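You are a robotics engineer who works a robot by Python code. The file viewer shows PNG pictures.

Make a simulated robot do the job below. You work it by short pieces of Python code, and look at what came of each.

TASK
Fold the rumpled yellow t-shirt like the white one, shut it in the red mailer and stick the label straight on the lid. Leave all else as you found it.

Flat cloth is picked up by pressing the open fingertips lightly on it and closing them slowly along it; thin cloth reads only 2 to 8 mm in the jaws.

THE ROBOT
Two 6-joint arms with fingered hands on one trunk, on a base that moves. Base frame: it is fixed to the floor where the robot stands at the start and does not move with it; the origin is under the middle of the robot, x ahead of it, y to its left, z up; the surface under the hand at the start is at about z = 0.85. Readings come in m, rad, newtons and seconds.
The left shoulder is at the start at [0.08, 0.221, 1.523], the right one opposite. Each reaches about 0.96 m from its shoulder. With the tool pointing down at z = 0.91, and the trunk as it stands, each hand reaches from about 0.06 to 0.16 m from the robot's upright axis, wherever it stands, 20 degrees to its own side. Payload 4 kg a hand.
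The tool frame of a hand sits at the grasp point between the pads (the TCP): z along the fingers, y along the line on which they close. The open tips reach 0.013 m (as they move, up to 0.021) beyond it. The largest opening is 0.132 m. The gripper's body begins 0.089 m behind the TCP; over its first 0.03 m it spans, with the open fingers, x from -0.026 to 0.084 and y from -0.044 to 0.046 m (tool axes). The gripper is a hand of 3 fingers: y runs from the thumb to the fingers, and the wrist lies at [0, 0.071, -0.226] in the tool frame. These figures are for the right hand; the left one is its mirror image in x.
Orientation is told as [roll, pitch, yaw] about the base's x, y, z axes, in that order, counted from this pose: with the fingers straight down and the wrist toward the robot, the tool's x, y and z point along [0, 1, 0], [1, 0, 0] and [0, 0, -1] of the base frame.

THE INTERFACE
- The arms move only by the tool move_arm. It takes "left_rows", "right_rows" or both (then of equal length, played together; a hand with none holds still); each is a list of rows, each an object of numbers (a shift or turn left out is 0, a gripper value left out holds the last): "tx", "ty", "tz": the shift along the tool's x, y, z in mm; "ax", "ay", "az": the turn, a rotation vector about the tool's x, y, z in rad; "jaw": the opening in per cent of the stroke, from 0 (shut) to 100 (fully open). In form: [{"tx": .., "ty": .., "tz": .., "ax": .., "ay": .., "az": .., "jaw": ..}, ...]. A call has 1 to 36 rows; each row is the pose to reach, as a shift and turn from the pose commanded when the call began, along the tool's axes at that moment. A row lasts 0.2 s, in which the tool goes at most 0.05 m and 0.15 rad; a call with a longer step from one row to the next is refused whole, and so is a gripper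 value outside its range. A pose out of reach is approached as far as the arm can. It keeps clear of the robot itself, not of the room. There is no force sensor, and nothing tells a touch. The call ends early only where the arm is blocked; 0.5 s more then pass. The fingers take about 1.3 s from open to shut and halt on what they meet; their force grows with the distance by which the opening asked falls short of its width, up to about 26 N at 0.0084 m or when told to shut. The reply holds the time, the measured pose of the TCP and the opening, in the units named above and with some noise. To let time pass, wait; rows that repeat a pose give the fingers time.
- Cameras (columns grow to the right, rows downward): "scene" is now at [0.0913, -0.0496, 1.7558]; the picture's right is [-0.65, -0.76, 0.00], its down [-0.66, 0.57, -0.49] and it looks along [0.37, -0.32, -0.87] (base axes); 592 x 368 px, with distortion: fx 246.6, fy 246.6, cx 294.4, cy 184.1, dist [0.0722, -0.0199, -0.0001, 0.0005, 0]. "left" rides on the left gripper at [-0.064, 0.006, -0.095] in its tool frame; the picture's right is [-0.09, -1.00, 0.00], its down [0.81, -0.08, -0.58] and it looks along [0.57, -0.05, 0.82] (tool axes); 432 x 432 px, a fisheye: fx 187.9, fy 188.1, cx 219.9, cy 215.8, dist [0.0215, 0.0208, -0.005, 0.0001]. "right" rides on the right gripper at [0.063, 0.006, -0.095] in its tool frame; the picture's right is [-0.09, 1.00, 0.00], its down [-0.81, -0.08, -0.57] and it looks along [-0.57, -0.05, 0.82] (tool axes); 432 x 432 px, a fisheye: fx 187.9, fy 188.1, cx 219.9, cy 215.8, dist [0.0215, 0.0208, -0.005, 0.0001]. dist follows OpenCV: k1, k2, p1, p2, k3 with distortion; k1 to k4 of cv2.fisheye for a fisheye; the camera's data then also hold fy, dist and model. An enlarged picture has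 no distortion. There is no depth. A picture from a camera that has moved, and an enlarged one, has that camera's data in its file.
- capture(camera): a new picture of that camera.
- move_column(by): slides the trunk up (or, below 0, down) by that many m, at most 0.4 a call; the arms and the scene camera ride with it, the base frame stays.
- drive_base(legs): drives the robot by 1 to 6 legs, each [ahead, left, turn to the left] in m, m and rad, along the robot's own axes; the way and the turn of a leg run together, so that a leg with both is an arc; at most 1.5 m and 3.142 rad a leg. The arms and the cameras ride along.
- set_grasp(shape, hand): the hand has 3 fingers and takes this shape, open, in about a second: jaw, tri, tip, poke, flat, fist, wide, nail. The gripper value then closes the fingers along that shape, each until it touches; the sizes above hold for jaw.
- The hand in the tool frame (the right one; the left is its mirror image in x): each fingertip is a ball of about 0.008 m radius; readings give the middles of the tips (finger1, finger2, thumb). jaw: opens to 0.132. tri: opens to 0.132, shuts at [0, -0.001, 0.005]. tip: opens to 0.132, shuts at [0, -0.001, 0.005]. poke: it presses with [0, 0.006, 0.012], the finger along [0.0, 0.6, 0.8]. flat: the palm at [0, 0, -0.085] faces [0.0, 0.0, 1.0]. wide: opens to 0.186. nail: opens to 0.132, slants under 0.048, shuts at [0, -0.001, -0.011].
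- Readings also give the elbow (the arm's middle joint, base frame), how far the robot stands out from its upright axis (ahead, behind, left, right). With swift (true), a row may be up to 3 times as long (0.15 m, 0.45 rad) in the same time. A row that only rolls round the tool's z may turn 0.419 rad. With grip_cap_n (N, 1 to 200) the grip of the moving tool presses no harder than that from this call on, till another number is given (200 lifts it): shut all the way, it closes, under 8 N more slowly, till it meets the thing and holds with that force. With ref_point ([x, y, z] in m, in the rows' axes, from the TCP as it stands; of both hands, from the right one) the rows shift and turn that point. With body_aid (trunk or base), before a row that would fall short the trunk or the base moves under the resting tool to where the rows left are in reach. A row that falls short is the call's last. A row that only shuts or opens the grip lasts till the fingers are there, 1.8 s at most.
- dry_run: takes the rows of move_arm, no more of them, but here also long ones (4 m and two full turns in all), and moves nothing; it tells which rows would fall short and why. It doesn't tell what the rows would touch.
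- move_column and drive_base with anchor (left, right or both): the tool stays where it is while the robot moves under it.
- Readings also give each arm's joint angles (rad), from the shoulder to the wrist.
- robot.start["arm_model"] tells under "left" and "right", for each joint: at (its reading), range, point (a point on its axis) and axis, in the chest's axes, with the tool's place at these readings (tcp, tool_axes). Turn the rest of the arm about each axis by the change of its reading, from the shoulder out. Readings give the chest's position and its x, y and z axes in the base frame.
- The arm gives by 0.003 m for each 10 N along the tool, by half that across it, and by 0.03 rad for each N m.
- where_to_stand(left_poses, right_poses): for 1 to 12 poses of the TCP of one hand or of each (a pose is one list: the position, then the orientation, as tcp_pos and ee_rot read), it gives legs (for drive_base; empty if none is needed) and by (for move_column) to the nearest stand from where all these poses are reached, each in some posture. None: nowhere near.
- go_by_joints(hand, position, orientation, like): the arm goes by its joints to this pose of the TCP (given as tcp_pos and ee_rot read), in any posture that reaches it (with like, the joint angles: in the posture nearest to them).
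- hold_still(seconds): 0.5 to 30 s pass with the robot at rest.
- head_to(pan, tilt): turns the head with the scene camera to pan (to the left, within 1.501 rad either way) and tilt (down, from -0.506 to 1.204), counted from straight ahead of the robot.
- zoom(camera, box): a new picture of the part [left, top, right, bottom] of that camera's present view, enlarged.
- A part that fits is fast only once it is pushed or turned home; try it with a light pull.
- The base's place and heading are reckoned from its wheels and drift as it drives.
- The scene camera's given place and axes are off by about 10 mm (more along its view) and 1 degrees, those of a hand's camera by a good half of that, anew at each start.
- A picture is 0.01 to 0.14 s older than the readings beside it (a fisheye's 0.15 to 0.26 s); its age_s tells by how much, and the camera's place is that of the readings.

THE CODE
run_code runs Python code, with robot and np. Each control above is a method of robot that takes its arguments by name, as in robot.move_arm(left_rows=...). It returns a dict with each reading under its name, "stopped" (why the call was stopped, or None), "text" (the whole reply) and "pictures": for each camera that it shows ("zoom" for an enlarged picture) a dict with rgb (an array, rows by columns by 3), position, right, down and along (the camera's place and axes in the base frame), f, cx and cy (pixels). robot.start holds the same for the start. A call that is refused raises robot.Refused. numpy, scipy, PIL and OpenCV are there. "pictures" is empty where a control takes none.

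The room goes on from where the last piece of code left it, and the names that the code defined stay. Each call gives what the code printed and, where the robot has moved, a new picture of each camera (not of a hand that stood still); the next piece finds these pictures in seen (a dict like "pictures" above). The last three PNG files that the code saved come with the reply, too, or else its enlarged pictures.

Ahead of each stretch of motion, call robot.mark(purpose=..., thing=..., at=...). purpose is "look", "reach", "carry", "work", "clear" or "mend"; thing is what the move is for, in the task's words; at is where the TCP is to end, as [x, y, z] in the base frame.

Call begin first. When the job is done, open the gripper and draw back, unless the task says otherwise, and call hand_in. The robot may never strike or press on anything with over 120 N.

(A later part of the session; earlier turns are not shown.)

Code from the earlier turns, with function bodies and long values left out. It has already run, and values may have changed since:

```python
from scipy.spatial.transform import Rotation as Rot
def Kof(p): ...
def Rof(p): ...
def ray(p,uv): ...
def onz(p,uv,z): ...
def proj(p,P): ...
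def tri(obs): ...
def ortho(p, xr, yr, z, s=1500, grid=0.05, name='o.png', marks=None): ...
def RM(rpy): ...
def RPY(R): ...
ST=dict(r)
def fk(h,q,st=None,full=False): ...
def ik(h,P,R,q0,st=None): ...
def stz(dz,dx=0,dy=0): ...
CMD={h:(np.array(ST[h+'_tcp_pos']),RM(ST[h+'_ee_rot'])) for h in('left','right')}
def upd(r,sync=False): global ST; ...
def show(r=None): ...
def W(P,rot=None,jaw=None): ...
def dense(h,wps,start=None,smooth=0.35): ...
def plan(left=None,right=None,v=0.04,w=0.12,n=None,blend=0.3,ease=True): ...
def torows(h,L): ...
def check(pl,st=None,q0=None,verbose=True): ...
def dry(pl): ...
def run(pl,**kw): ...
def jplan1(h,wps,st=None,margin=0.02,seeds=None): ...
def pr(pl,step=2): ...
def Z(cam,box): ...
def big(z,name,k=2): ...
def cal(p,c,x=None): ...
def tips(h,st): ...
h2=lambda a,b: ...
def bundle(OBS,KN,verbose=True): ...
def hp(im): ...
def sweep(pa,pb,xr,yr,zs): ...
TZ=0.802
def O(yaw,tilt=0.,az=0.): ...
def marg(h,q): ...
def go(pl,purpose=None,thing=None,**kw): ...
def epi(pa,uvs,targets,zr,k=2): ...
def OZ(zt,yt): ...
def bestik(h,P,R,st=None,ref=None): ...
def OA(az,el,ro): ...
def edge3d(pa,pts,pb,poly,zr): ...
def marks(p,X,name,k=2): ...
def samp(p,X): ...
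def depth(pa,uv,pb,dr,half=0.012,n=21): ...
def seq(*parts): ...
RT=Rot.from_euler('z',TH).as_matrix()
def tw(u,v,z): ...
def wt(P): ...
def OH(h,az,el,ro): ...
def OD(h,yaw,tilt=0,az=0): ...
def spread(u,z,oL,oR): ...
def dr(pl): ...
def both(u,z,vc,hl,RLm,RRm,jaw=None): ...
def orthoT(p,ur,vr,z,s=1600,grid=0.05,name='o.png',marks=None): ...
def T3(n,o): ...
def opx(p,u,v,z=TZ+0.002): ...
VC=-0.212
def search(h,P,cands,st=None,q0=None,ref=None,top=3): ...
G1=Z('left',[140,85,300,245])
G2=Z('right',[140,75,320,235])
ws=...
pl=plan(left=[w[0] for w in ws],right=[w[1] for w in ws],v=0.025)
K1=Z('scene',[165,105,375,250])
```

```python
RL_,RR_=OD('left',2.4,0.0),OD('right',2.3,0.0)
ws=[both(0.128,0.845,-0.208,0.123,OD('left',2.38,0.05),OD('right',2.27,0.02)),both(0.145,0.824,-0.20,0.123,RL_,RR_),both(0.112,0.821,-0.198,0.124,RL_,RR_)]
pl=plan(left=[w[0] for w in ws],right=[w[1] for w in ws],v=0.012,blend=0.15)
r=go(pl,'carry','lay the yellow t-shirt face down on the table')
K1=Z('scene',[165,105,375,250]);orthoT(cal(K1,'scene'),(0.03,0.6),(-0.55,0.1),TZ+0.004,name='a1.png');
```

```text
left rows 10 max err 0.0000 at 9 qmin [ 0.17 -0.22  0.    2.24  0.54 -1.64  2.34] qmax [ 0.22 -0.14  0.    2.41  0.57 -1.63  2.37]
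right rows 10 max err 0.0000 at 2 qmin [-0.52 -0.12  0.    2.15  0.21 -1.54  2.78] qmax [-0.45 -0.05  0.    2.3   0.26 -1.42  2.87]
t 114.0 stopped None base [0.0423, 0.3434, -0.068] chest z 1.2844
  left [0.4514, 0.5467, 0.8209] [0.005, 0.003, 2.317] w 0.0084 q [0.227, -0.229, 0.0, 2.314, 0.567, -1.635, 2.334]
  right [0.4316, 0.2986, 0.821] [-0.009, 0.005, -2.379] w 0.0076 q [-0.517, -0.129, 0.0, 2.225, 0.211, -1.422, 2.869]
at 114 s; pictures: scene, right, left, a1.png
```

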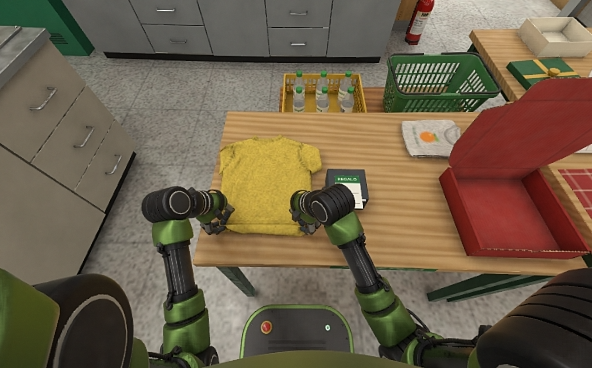

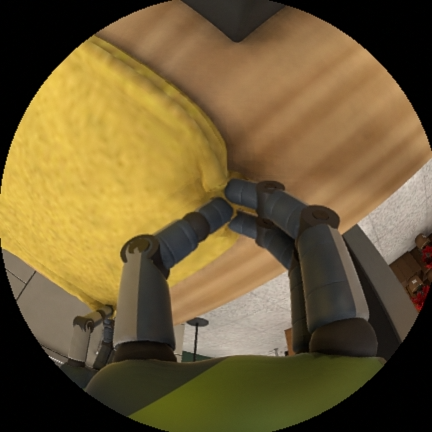

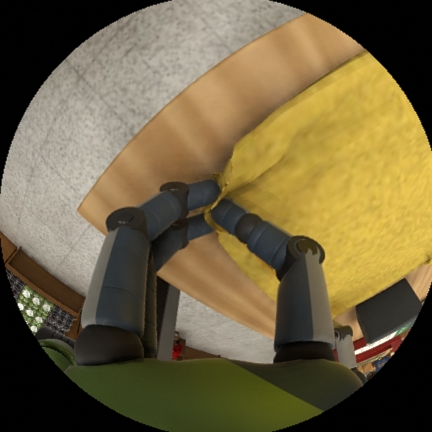

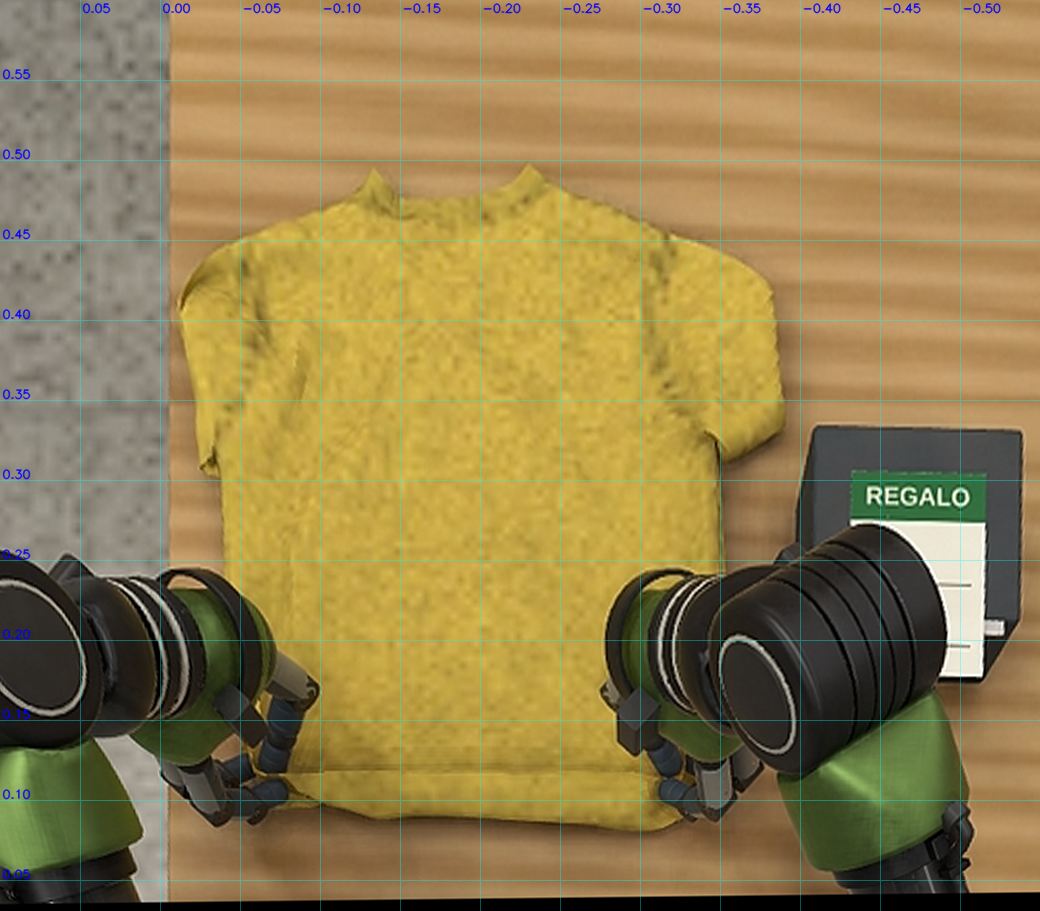

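```python
G3=Z('scene',[215,195,315,258]);big(G3,'a1.png');G1=Z('left',[160,120,320,350]);G2=Z('right',[110,130,290,320]);big(G1,'a2.png');big(G2,'a3.png')
```

```text
at 114 s; pictures: a1.png, a2.png, a3.png
```

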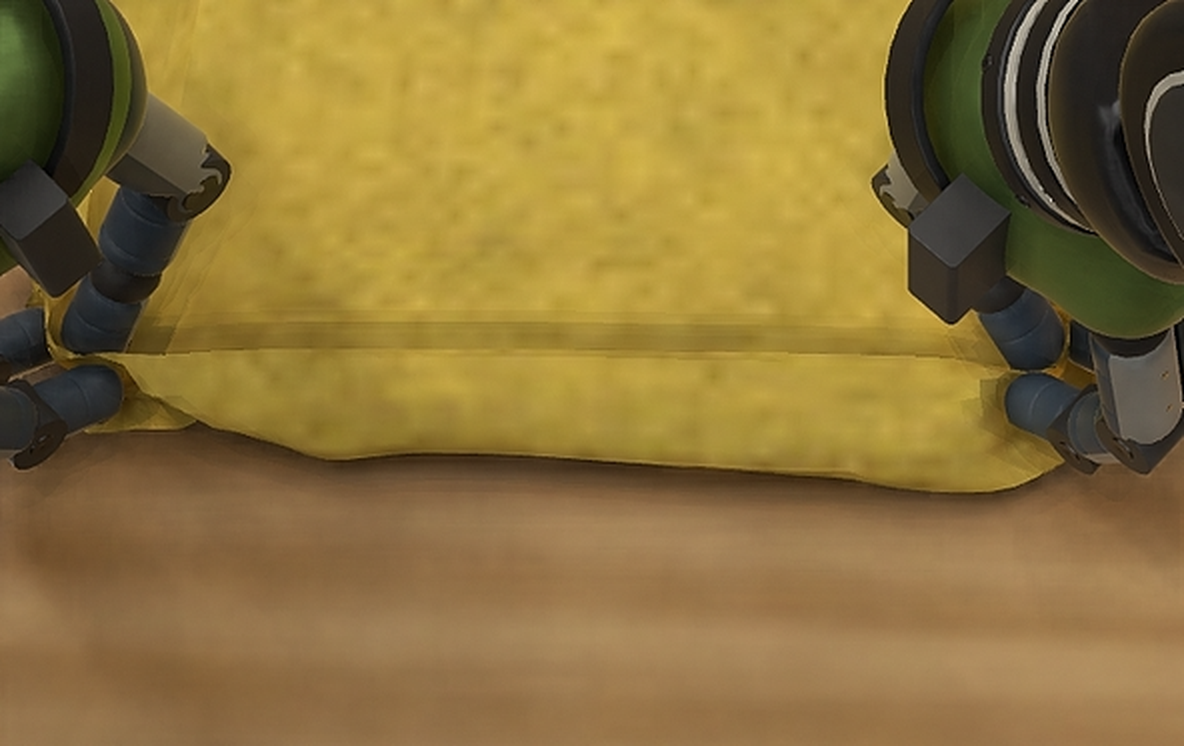

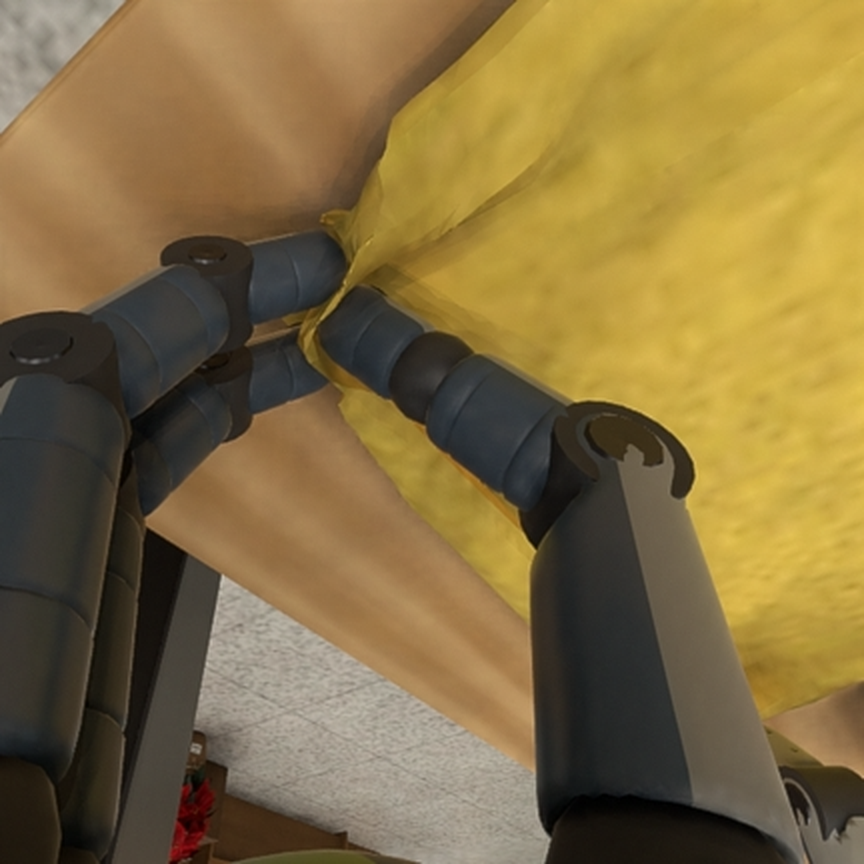

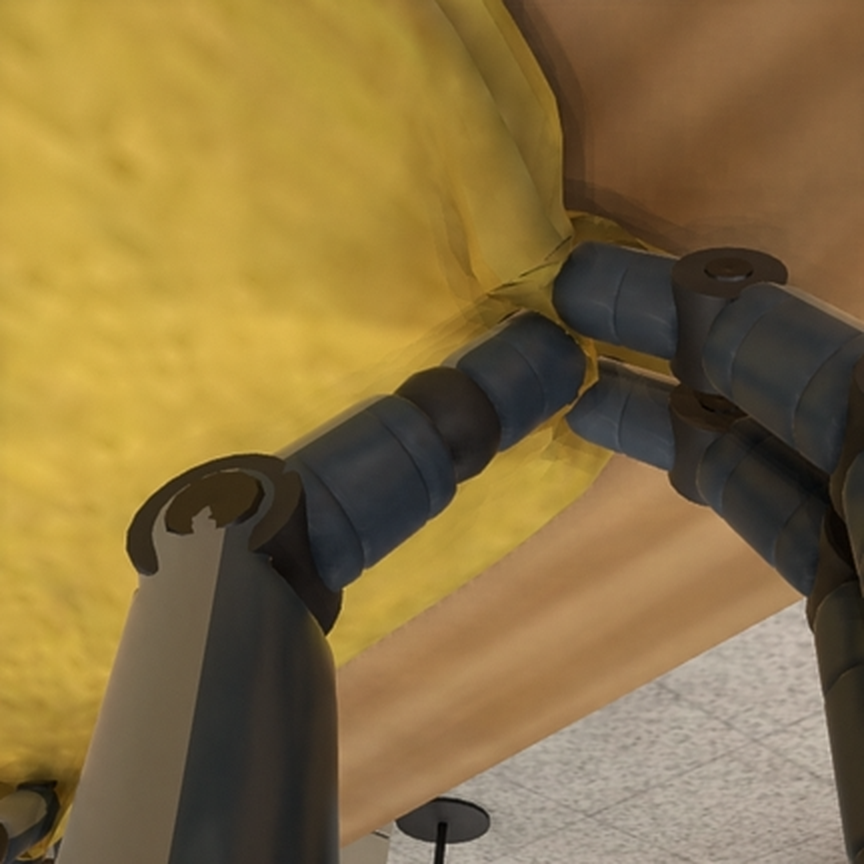

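```python
def stT(du=0,dv=0,dz=0):
    s=dict(ST);s['chest position']=np.array(ST['chest position'])+RT@[du,dv,dz];return s
for dv in(0,0.11):
  print('dv',dv)
  for h,pts,cands in(('right',[(0.385,-0.033,0.815),(0.385,-0.105,0.88),(0.385,-0.176,0.82)],[(1.57,0.3,0),(1.57,0.5,0),(1.8,0.3,0.23)]),
                     ('left',[(0.11,-0.05,0.815),(0.11,-0.11,0.88),(0.11,-0.17,0.82)],[(1.57,0.45,0),(1.9,0.3,-0.33),(2.1,0.2,-0.53)]),
                     ('left',[(0.385,-0.365,0.815),(0.385,-0.28,0.88),(0.385,-0.19,0.82)],[(1.57,0.3,0),(1.57,0.5,0)]),
                     ('right',[(0.11,-0.345,0.815),(0.11,-0.28,0.88),(0.11,-0.225,0.82)],[(1.57,0.45,0),(1.9,0.3,-0.33),(2.1,0.2,-0.53)])):
    for c in cands:
        o=[ik(h,tw(*p),OD(h,*c),[0,0.3,0,1.9,0.7,-1.3,1.8],stT(0,dv)) for p in pts]
        print('  ',h,pts[0],c,[(round(e,3),round(marg(h,q),2),round(q[1],2)) for q,e in o])
```

```text
dv 0
   right (0.385, -0.033, 0.815) (1.57, 0.3, 0) [(0.0, np.float64(0.35), np.float64(1.02)), (0.0, np.float64(0.78), np.float64(0.77)), (0.0, np.float64(0.79), np.float64(0.62))]
   right (0.385, -0.033, 0.815) (1.57, 0.5, 0) [(0.0, np.float64(0.71), np.float64(0.81)), (0.0, np.float64(0.89), np.float64(0.65)), (0.0, np.float64(0.92), np.float64(0.5))]
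   right (0.385, -0.033, 0.815) (1.8, 0.3, 0.23) [(0.0, np.float64(0.35), np.float64(1.02)), (0.0, np.float64(0.7), np.float64(0.76)), (0.0, np.float64(0.82), np.float64(0.61))]
   left (0.11, -0.05, 0.815) (1.57, 0.45, 0) [(0.0, np.float64(0.17), np.float64(-0.33)), (0.0, np.float64(0.07), np.float64(-0.31)), (0.0, np.float64(0.19), np.float64(-0.4))]
   left (0.11, -0.05, 0.815) (1.9, 0.3, -0.33) [(0.0, np.float64(0.21), np.float64(-0.28)), (0.0, np.float64(0.11), np.float64(-0.26)), (0.0, np.float64(0.22), np.float64(-0.36))]
   left (0.11, -0.05, 0.815) (2.1, 0.2, -0.53) [(0.0, np.float64(0.27), np.float64(-0.25)), (0.0, np.float64(0.12), np.float64(-0.22)), (0.0, np.float64(0.23), np.float64(-0.33))]
   left (0.385, -0.365, 0.815) (1.57, 0.3, 0) [(0.0, np.float64(0.68), np.float64(0.53)), (0.0, np.float64(0.43), np.float64(0.51)), (0.0, np.float64(0.44), np.float64(0.42))]
   left (0.385, -0.365, 0.815) (1.57, 0.5, 0) [(0.0, np.float64(0.83), np.float64(0.41)), (0.0, np.float64(0.58), np.float64(0.39)), (0.0, np.float64(0.59), np.float64(0.3))]
   right (0.11, -0.345, 0.815) (1.57, 0.45, 0) [(0.0, np.float64(0.25), np.float64(-0.34)), (0.0, np.float64(0.2), np.float64(-0.15)), (0.0, np.float64(0.42), np.float64(-0.12))]
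   right (0.11, -0.345, 0.815) (1.9, 0.3, -0.33) [(0.0, np.float64(0.27), np.float64(-0.32)), (0.0, np.float64(0.2), np.float64(-0.15)), (0.0, np.float64(0.42), np.float64(-0.13))]
   right (0.11, -0.345, 0.815) (2.1, 0.2, -0.53) [(0.0, np.float64(0.28), np.float64(-0.28)), (0.0, np.float64(0.22), np.float64(-0.11)), (0.0, np.float64(0.18), np.float64(-0.09))]
dv 0.11
   right (0.385, -0.033, 0.815) (1.57, 0.3, 0) [(0.0, np.float64(0.86), np.float64(0.68)), (0.0, np.float64(0.59), np.float64(0.6)), (0.0, np.float64(0.62), np.float64(0.49))]
   right (0.385, -0.033, 0.815) (1.57, 0.5, 0) [(0.0, np.float64(0.99), np.float64(0.55)), (0.0, np.float64(0.73), np.float64(0.49)), (0.0, np.float64(0.77), np.float64(0.37))]
   right (0.385, -0.033, 0.815) (1.8, 0.3, 0.23) [(0.0, np.float64(0.79), np.float64(0.66)), (0.0, np.float64(0.69), np.float64(0.59)), (0.0, np.float64(0.74), np.float64(0.47))]
   left (0.11, -0.05, 0.815) (1.57, 0.45, 0) [(0.0, np.float64(0.2), np.float64(-0.41)), (0.0, np.float64(0.07), np.float64(-0.3)), (0.0, np.float64(0.26), np.float64(-0.31))]
   left (0.11, -0.05, 0.815) (1.9, 0.3, -0.33) [(0.0, np.float64(0.23), np.float64(-0.37)), (0.0, np.float64(0.1), np.float64(-0.27)), (0.0, np.float64(0.27), np.float64(-0.3))]
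   left (0.11, -0.05, 0.815) (2.1, 0.2, -0.53) [(0.0, np.float64(0.24), np.float64(-0.33)), (0.0, np.float64(0.11), np.float64(-0.23)), (0.0, np.float64(0.28), np.float64(-0.26))]
   left (0.385, -0.365, 0.815) (1.57, 0.3, 0) [(0.0, np.float64(0.87), np.float64(0.69)), (0.0, np.float64(0.58), np.float64(0.6)), (0.0, np.float64(0.58), np.float64(0.47))]
   left (0.385, -0.365, 0.815) (1.57, 0.5, 0) [(0.0, np.float64(0.99), np.float64(0.57)), (0.0, np.float64(0.71), np.float64(0.48)), (0.0, np.float64(0.73), np.float64(0.35))]
   right (0.11, -0.345, 0.815) (1.57, 0.45, 0) [(0.0, np.float64(0.2), np.float64(-0.42)), (0.0, np.float64(0.07), np.float64(-0.31)), (0.0, np.float64(0.25), np.float64(-0.32))]
   right (0.11, -0.345, 0.815) (1.9, 0.3, -0.33) [(0.0, np.float64(0.23), np.float64(-0.38)), (0.0, np.float64(0.09), np.float64(-0.28)), (0.0, np.float64(0.26), np.float64(-0.31))]
   right (0.11, -0.345, 0.815) (2.1, 0.2, -0.53) [(0.0, np.float64(0.23), np.float64(-0.34)), (0.0, np.float64(0.11), np.float64(-0.24)), (0.0, np.float64(0.28), np.float64(-0.27))]
at 114 s; pictures: none, as the robot has not moved
```

```python
RFn={'left':OD('left',1.8,0.33,-0.23),'right':OD('right',1.8,0.33,-0.23)}
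RFf={'left':OD('left',1.57,0.4),'right':OD('right',1.57,0.4)}
(PL,RLc),(PR,RRc)=CMD['left'],CMD['right']
pl=seq(dict(left=[W(PL+RLc[:,1]*0.016-[0,0,0.005],None,32)],right=[W(PR+RRc[:,1]*0.016-[0,0,0.005],None,32)],n=5,ease=False),
       dict(left=[W(PL+RLc[:,1]*0.016+[0,0,0.03]),W(tw(0.10,-0.055,0.862),OD('left',2.1,0.17,-0.2)),W(tw(0.10,-0.05,0.865),RFn['left'],28)],
            right=[W(PR+RRc[:,1]*0.016+[0,0,0.05]),W(tw(0.24,-0.2,0.91),OD('right',1.95,0.2)),W(tw(0.365,-0.04,0.875),RFf['right'],28)],v=[0.025,0.04,0.04]))
r=go(pl,'reach','left side of the yellow t-shirt')
K1=Z('scene',[165,105,375,250]);orthoT(cal(K1,'scene'),(0.03,0.6),(-0.55,0.1),TZ+0.004,name='a1.png')
SL=cal(robot.capture(camera='left')['pictures']['left'],'left');SR=cal(robot.capture(camera='right')['pictures']['right'],'right')
orthoT(SL,(0.03,0.25),(-0.2,0.02),TZ+0.004,s=3000,grid=0.02,name='a2.png');orthoT(SR,(0.27,0.52),(-0.22,0.03),TZ+0.008,s=3000,grid=0.02,name='a3.png');
```

```text
left rows 20 max err 0.0000 at 3 qmin [ 0.23 -0.25  0.    2.31  0.56 -1.93  1.65] qmax [ 0.5  -0.21  0.    2.41  0.97 -1.64  2.33]
right rows 20 max err 0.0000 at 19 qmin [-0.71 -0.17  0.    0.99  0.21 -1.58  2.09] qmax [-0.5   0.79  0.    2.3   0.34 -1.06  2.86]
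t 118.8 stopped None base [0.0423, 0.3434, -0.068] chest z 1.2839
  left [0.4403, 0.5719, 0.8623] [-0.298, 0.148, 1.697] w 0.0364 q [0.517, -0.265, 0.0, 2.41, 0.983, -1.934, 1.639]
  right [0.7054, 0.5605, 0.8762] [0.395, 0.002, -1.647] w 0.0369 q [-0.714, 0.78, 0.0, 1.023, 0.333, -1.082, 2.098]
at 119 s; pictures: scene, right, left, a1.png, a2.png, a3.png
```

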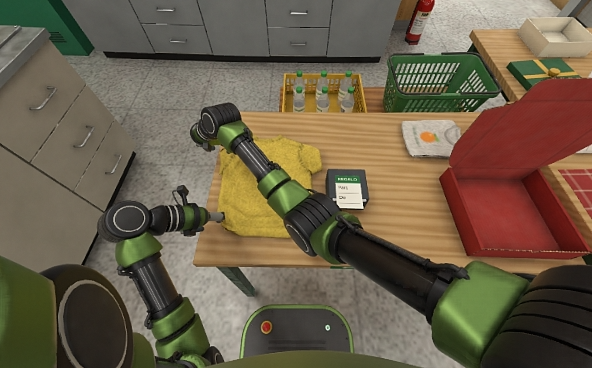

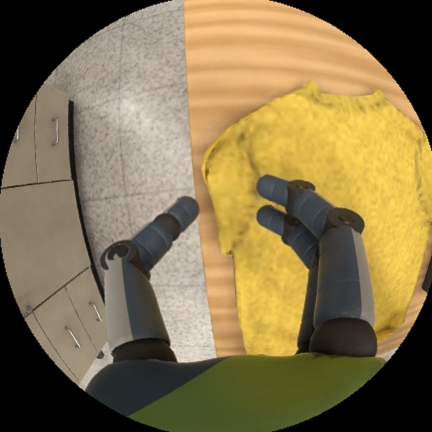

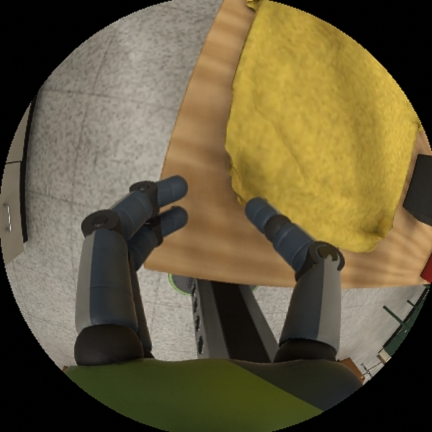

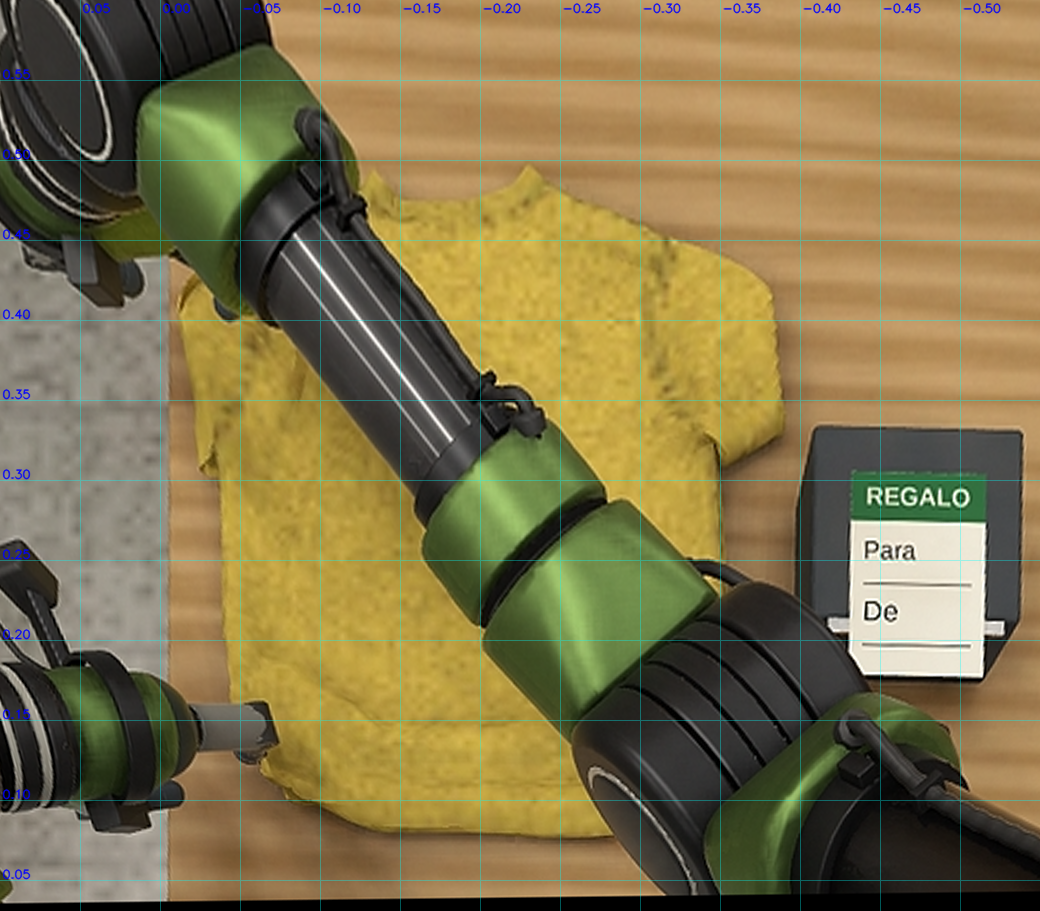

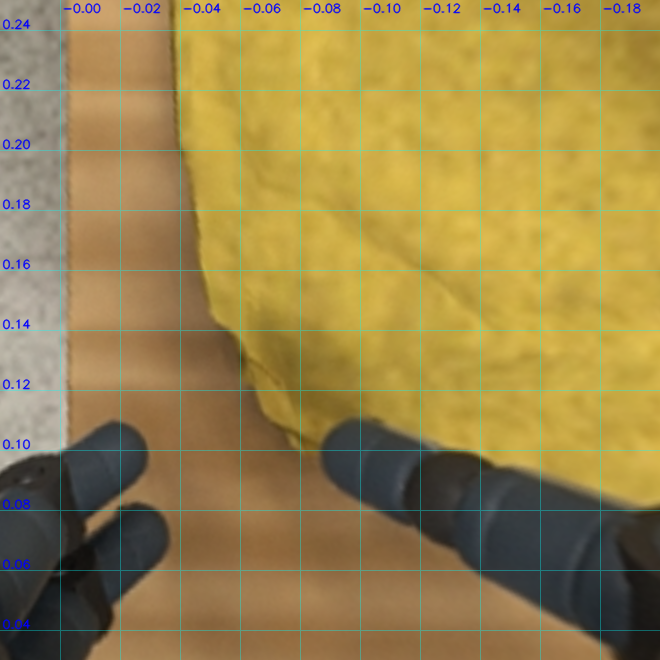

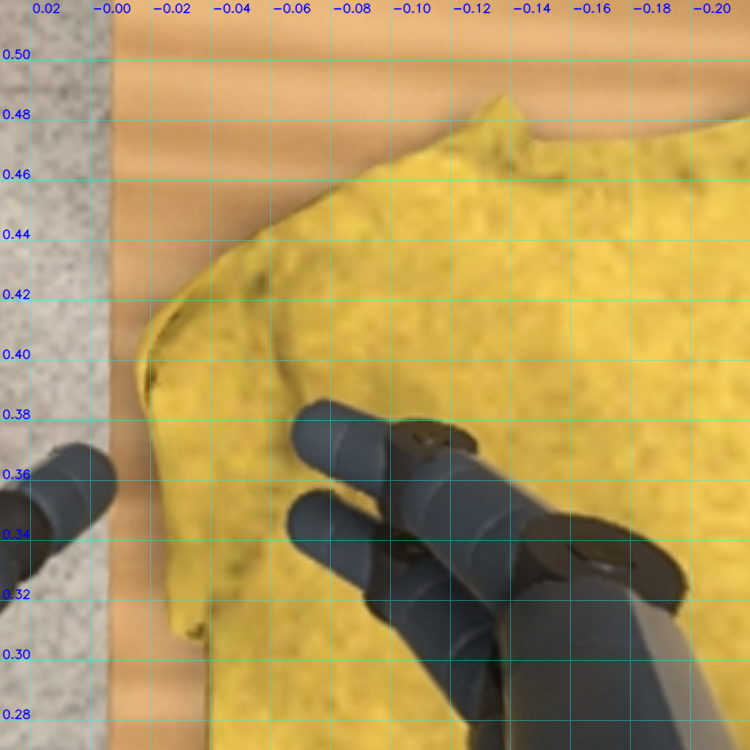

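```python
def tipz(R,w):
    T=np.array([[0.012,w/2+0.008,0.005],[-0.012,w/2+0.008,0.005],[0,-w/2-0.009,0.004]]);return (T@R.T)[:,2]-0.008
Rn=RFn['left']@Rot.from_rotvec([0.0,0,0]).as_matrix()
for a in(-0.08,0.08): print(a,tipz(RFn['left']@Rot.from_rotvec([a,0,0]).as_matrix(),0.036))
Rn=min([RFn['left']@Rot.from_rotvec([a,0,0]).as_matrix() for a in(-0.07,0.07)],key=lambda R:tipz(R,0.036)[2])
Rf=RFf['right'];print(tipz(Rn,0.036),tipz(Rf,0.036))
gl=tw(0.140,-0.066,TZ-0.002-tipz(Rn,0.036).min());gr=tw(0.383,-0.036,TZ-0.002-tipz(Rf,0.036).min());print(gl,gr)
pl=seq(dict(left=[W(gl+[0,0,0.02],Rn),W(gl)],right=[W(gr+[0,0,0.02],Rf),W(gr)],v=[0.025,0.01]),dict(left=[W(gl+[0,0,0.001],None,0)],right=[W(gr+[0,0,0.001],None,0)],n=7,ease=False))
r=go(pl,'reach','left side of the yellow t-shirt')
G1=Z('left',[140,110,310,280]);G2=Z('right',[140,110,310,280]);big(G1,'a1.png');big(G2,'a2.png')
```

```text
-0.08 [-0.018 -0.011 -0.01 ]
0.08 [-0.0218 -0.0149 -0.0058]
[-0.0183 -0.0113 -0.0097] [-0.0079 -0.0173 -0.0117]
[0.4793 0.552  0.8183] [0.7239 0.5625 0.8173]
left rows 14 max err 0.0000 at 2 qmin [ 0.32 -0.25  0.    2.26  0.81 -1.92  1.64] qmax [ 0.48 -0.22  0.    2.4   0.96 -1.74  1.68]
right rows 14 max err 0.0000 at 0 qmin [-0.71  0.78  0.    0.72  0.34 -1.06  1.98] qmax [-0.7   0.85  0.    1.    0.4  -0.87  2.09]
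t 123.1 stopped None base [0.0423, 0.3434, -0.068] chest z 1.2839
  left [0.48, 0.5542, 0.8175] [-0.294, 0.082, 1.717] w 0.0071 q [0.344, -0.237, 0.0, 2.264, 0.826, -1.749, 1.625]
  right [0.7256, 0.5629, 0.8196] [0.398, 0.001, -1.65] w 0.0124 q [-0.7, 0.846, 0.0, 0.731, 0.394, -0.876, 1.986]
at 123 s; pictures: scene, right, left, a1.png, a2.png
```

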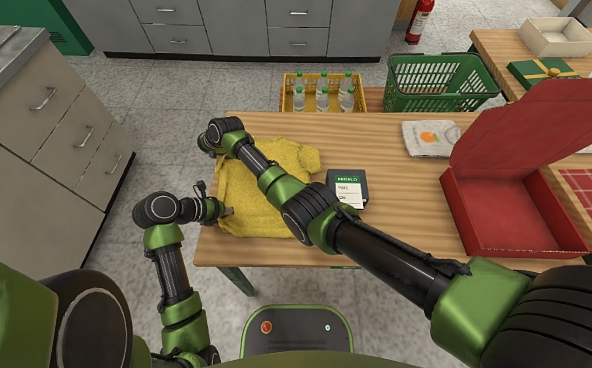

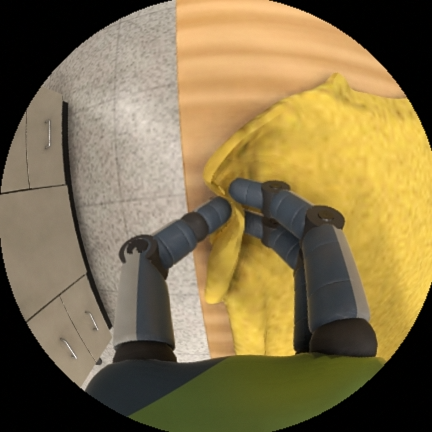

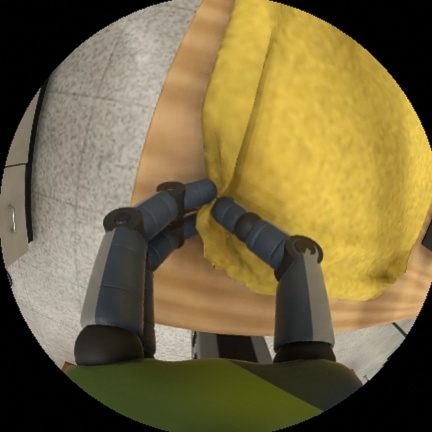

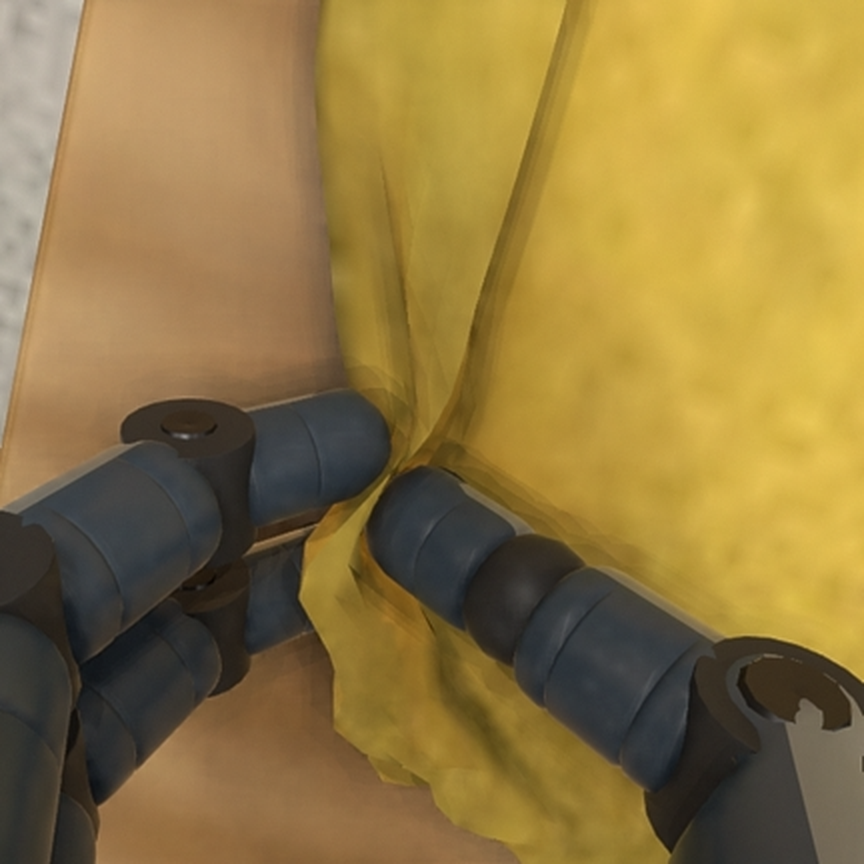

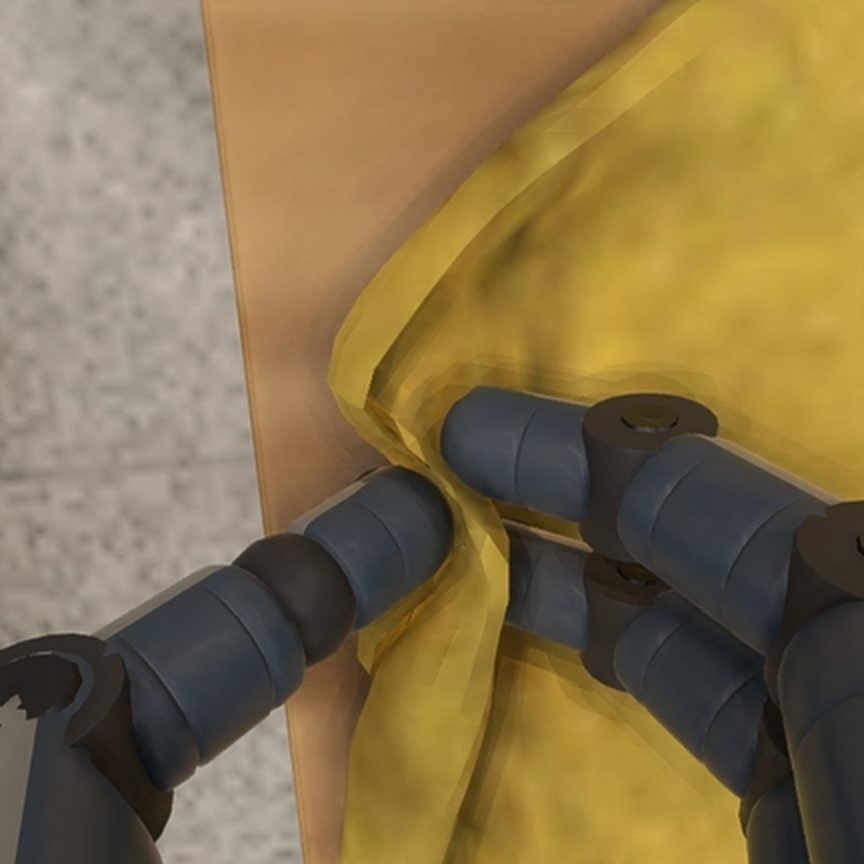

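```python
def lean(R,a):
    """a>0: the fingers point toward +v (left)"""
    return Rot.from_rotvec(RT@[a,0,0]).as_matrix()@R
print(lean(Rf,0.3)[:,2]@RT)
pl=plan(left=[W(tw(0.14,-0.078,0.852)),W(tw(0.139,-0.115,0.858),lean(Rn,0.15)),W(tw(0.138,-0.150,0.832),lean(Rn,0.35))],
        right=[W(tw(0.383,-0.052,0.858)),W(tw(0.383,-0.105,0.868),lean(Rf,0.2)),W(tw(0.383,-0.150,0.834),lean(Rf,0.4))],v=0.016)
r=go(pl,'work','fold the left side of the yellow t-shirt')
def views(ur=(0.03,0.55),vr=(-0.45,0.03),z=TZ+0.008,box=[185,115,345,245],s=1700):
    global K1,SL,SR
    K1=Z('scene',box);orthoT(cal(K1,'scene'),ur,vr,z,s=s,name='a1.png')
    SL=cal(robot.capture(camera='left')['pictures']['left'],'left');SR=cal(robot.capture(camera='right')['pictures']['right'],'right')
    orthoT(SL,ur,vr,z,s=s,name='a2.png');orthoT(SR,ur,vr,z,s=s,name='a3.png')
views()
```

```text
[ 0.3894  0.2722 -0.8799]
left rows 12 max err 0.0000 at 2 qmin [-0.28 -0.23  0.    2.27  0.25 -1.78  1.65] qmax [ 0.32 -0.21  0.    2.4   0.81 -1.62  1.97]
right rows 12 max err 0.0000 at 10 qmin [-0.69  0.47  0.    0.74  0.38 -1.07  1.74] qmax [-0.43  0.84  0.    1.31  0.91 -0.89  2.02]
t 126.0 stopped None base [0.0423, 0.3434, -0.068] chest z 1.2857
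  left [0.4711, 0.4695, 0.8305] [-0.371, -0.256, 1.725] w 0.0071 q [-0.264, -0.237, 0.0, 2.342, 0.262, -1.614, 1.958]
  right [0.7174, 0.4501, 0.8338] [0.393, 0.404, -1.649] w 0.0121 q [-0.433, 0.468, 0.0, 1.306, 0.908, -0.995, 1.745]
at 128 s; pictures: scene, right, left, a1.png, a2.png, a3.png
```

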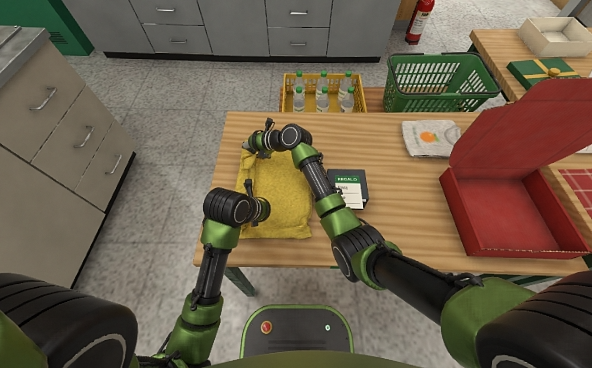

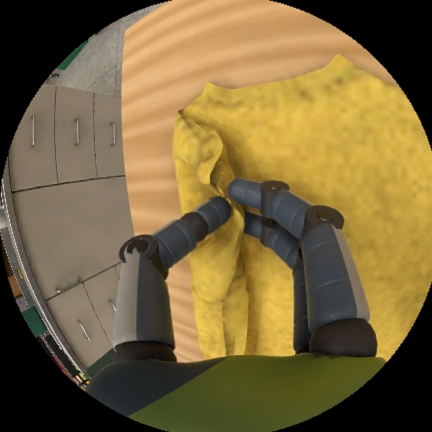

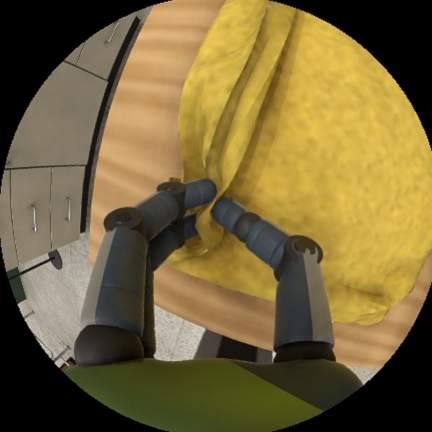

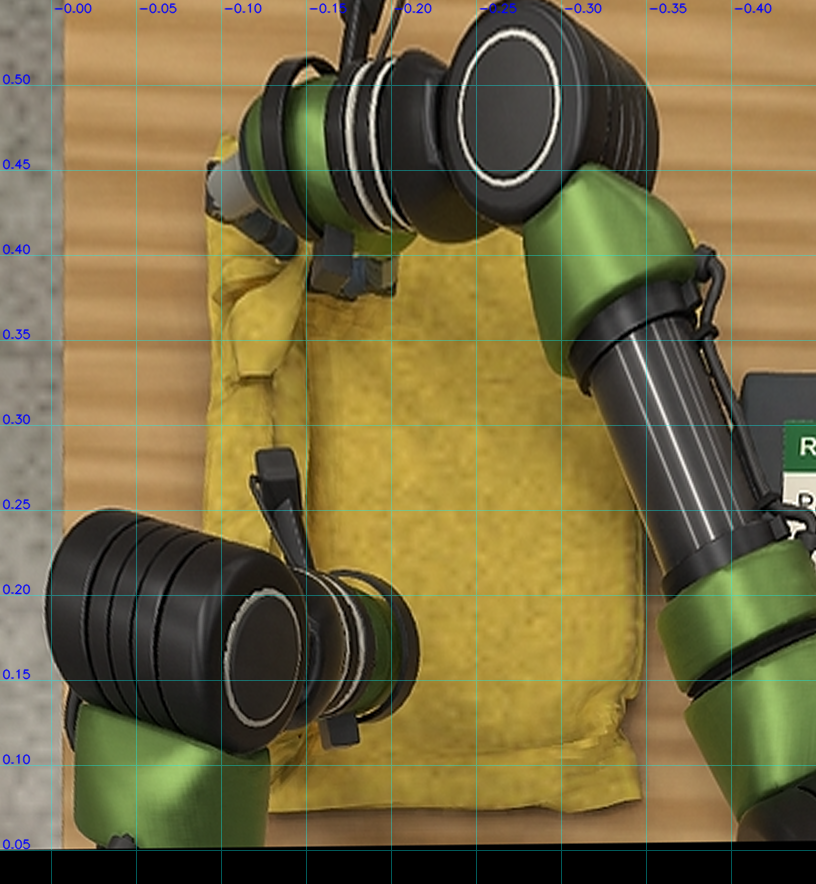

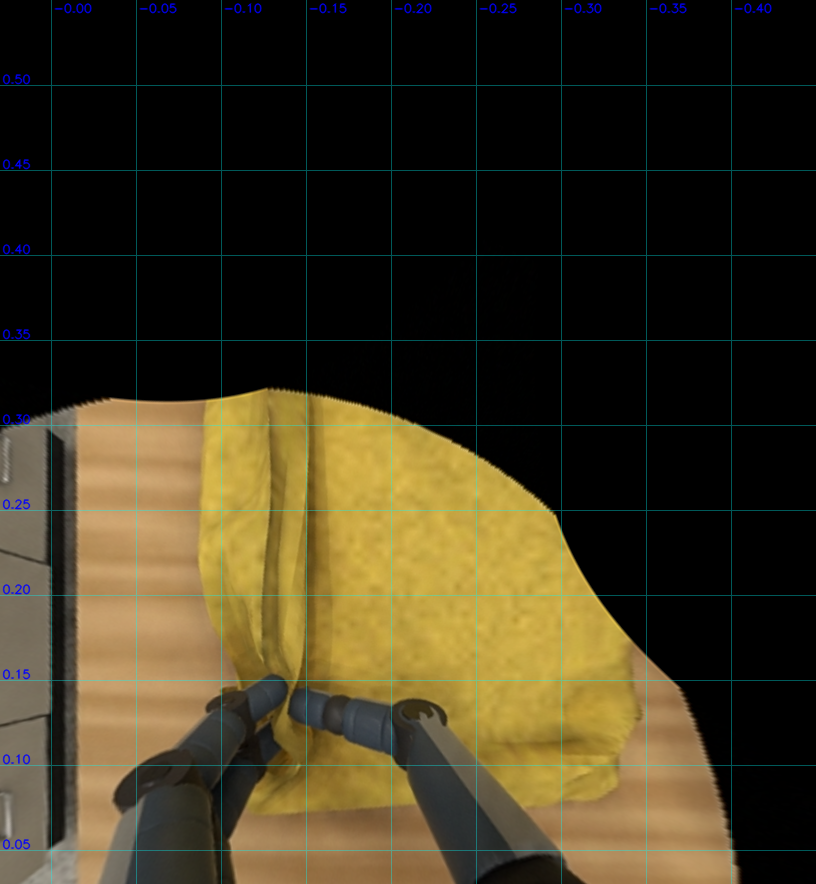

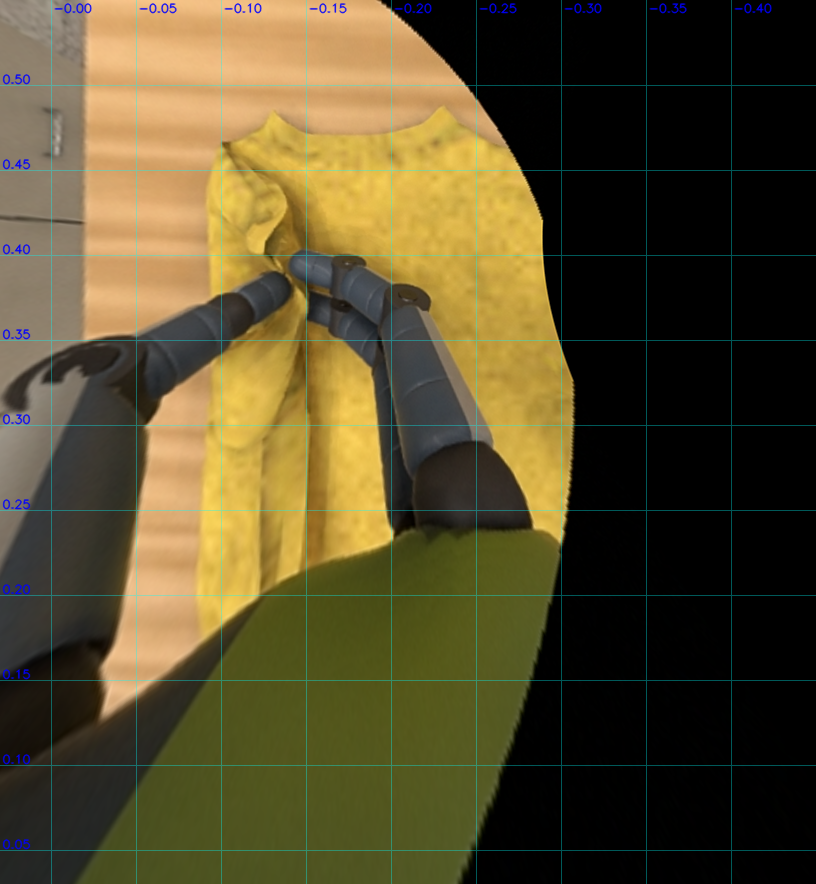

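```python
pl=seq(dict(left=[W(tw(0.138,-0.154,0.828))],right=[W(tw(0.383,-0.157,0.831))],n=2,ease=False),
       dict(left=[W(tw(0.138,-0.162,0.829),None,17)],right=[W(tw(0.383,-0.165,0.832),None,17)],n=3,ease=False),
       dict(left=[W(tw(0.138,-0.200,0.836),lean(Rn,0.25)),W(tw(0.15,-0.205,0.875),OD('left',1.8,0.35),28)],right=[W(tw(0.383,-0.205,0.84),lean(Rf,0.3)),W(tw(0.375,-0.27,0.90),Rf,28)],v=[0.015,0.03]))
r=go(pl,'clear','left side of the yellow t-shirt')
views()
```

```text
left rows 13 max err 0.0000 at 10 qmin [-0.35 -0.23  0.    2.32  0.23 -1.61  1.97] qmax [-0.2  -0.19  0.    2.39  0.57 -1.55  2.08]
right rows 13 max err 0.0000 at 8 qmin [-0.42  0.44  0.    1.3   0.52 -1.48  1.72] qmax [-0.36  0.48  0.    1.61  0.92 -0.99  1.91]
t 135.0 stopped None base [0.0423, 0.3434, -0.068] chest z 1.2857
  left [0.4781, 0.4129, 0.8736] [-0.34, 0.078, 1.706] w 0.0362 q [-0.192, -0.197, 0.0, 2.403, 0.572, -1.559, 2.047]
  right [0.6982, 0.3296, 0.899] [0.401, 0.004, -1.651] w 0.0373 q [-0.358, 0.471, 0.0, 1.628, 0.522, -1.484, 1.913]
at 135 s; pictures: scene, right, left, a1.png, a2.png, a3.png
```

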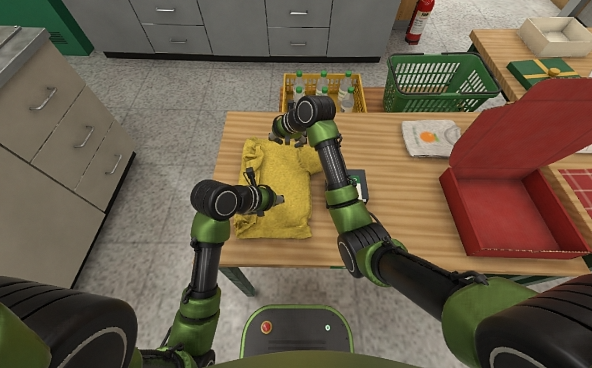

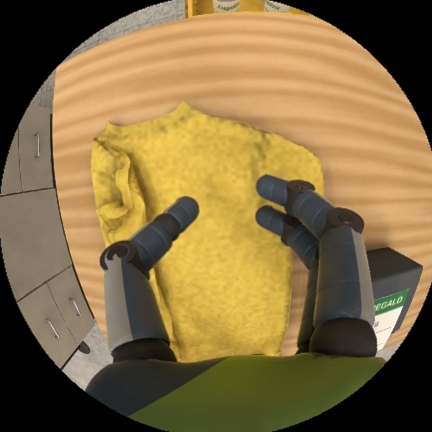

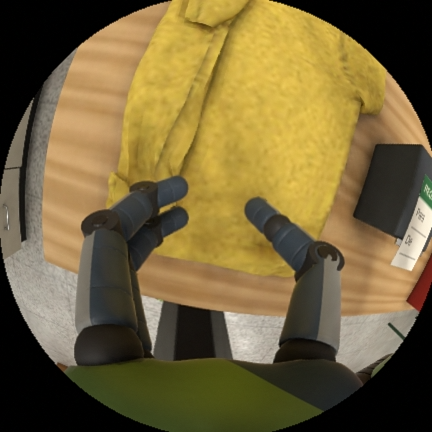

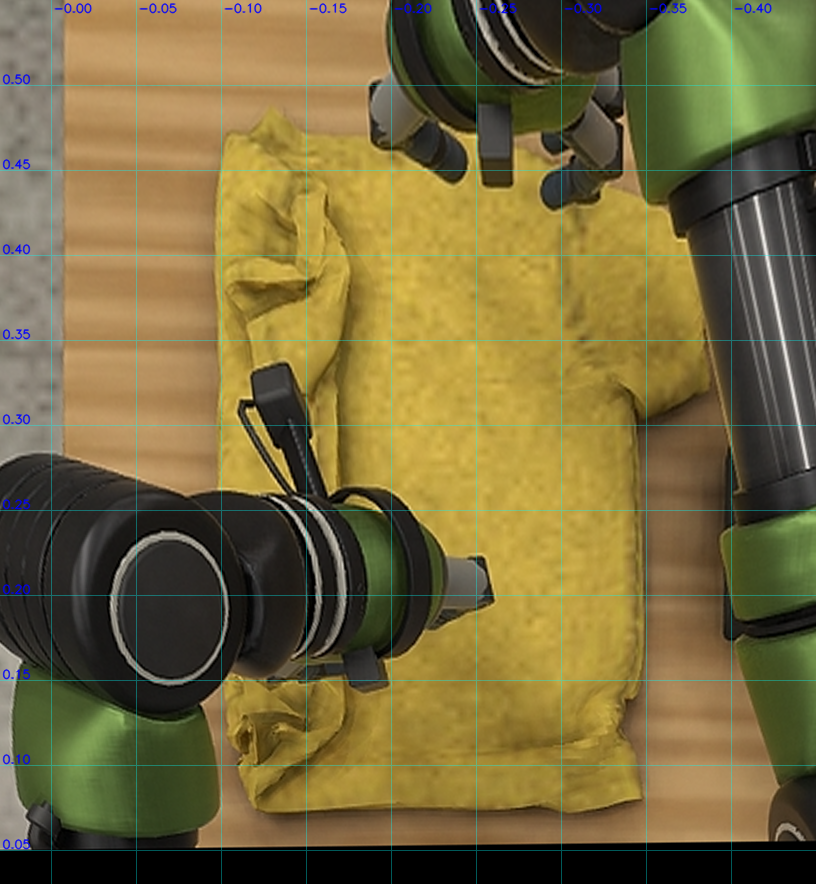

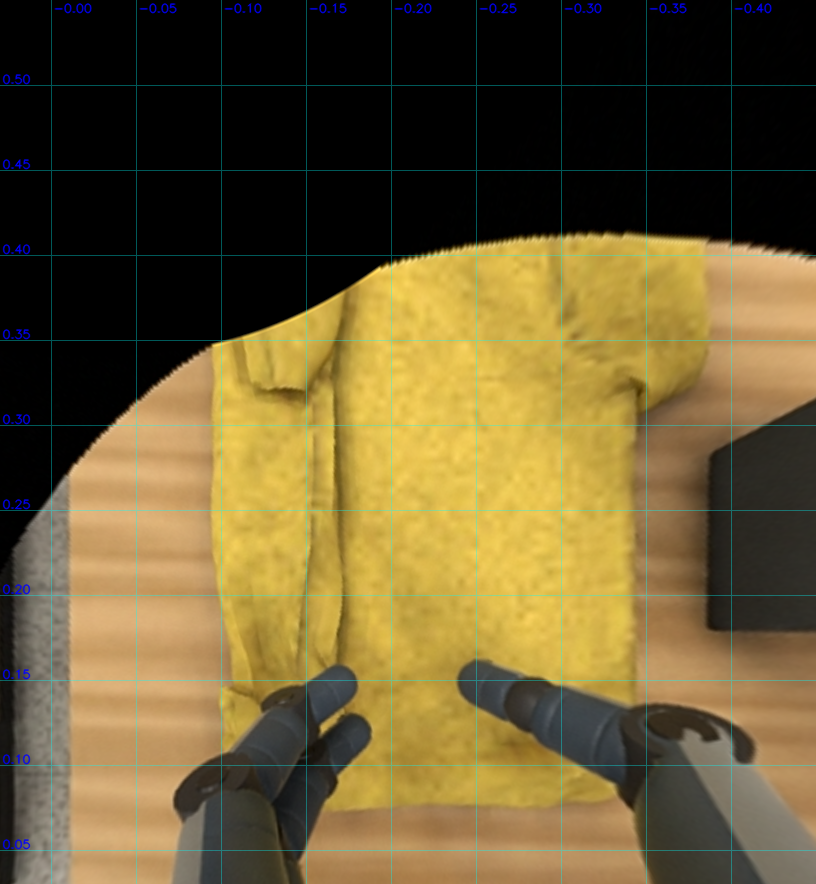

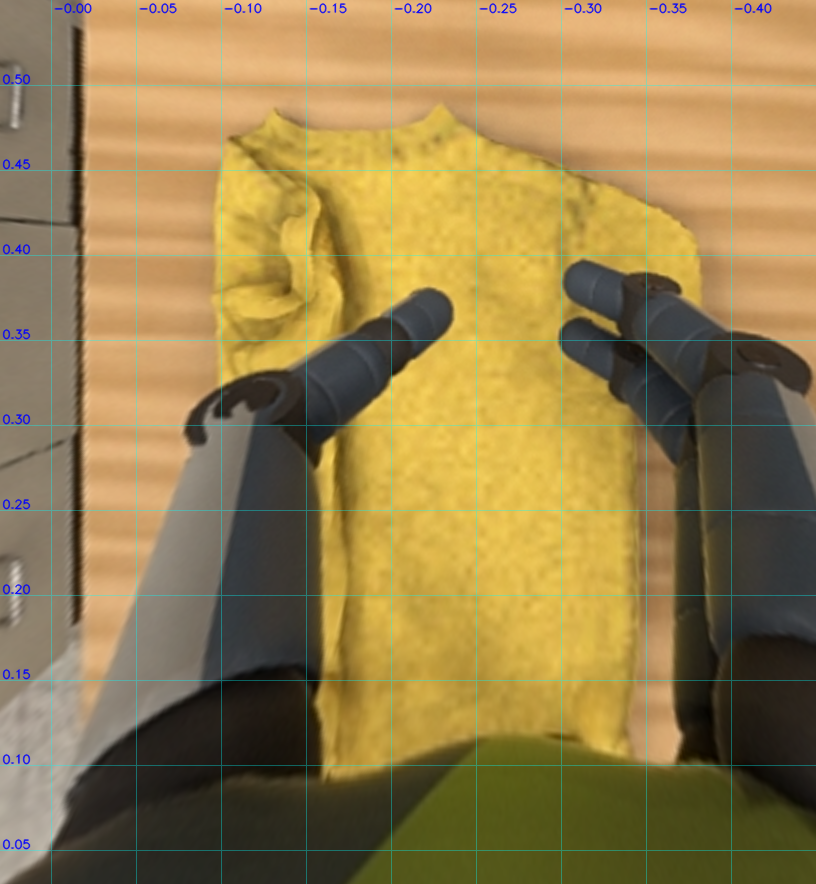

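```python
N1=Z('scene',[228,132,288,178]);N2=Z('right',[80,130,170,245]);N3=Z('scene',[222,205,282,245])
big(N1,'a1.png');big(N2,'a2.png');big(N3,'a3.png')
```

```text
at 135 s; pictures: a1.png, a2.png, a3.png
```

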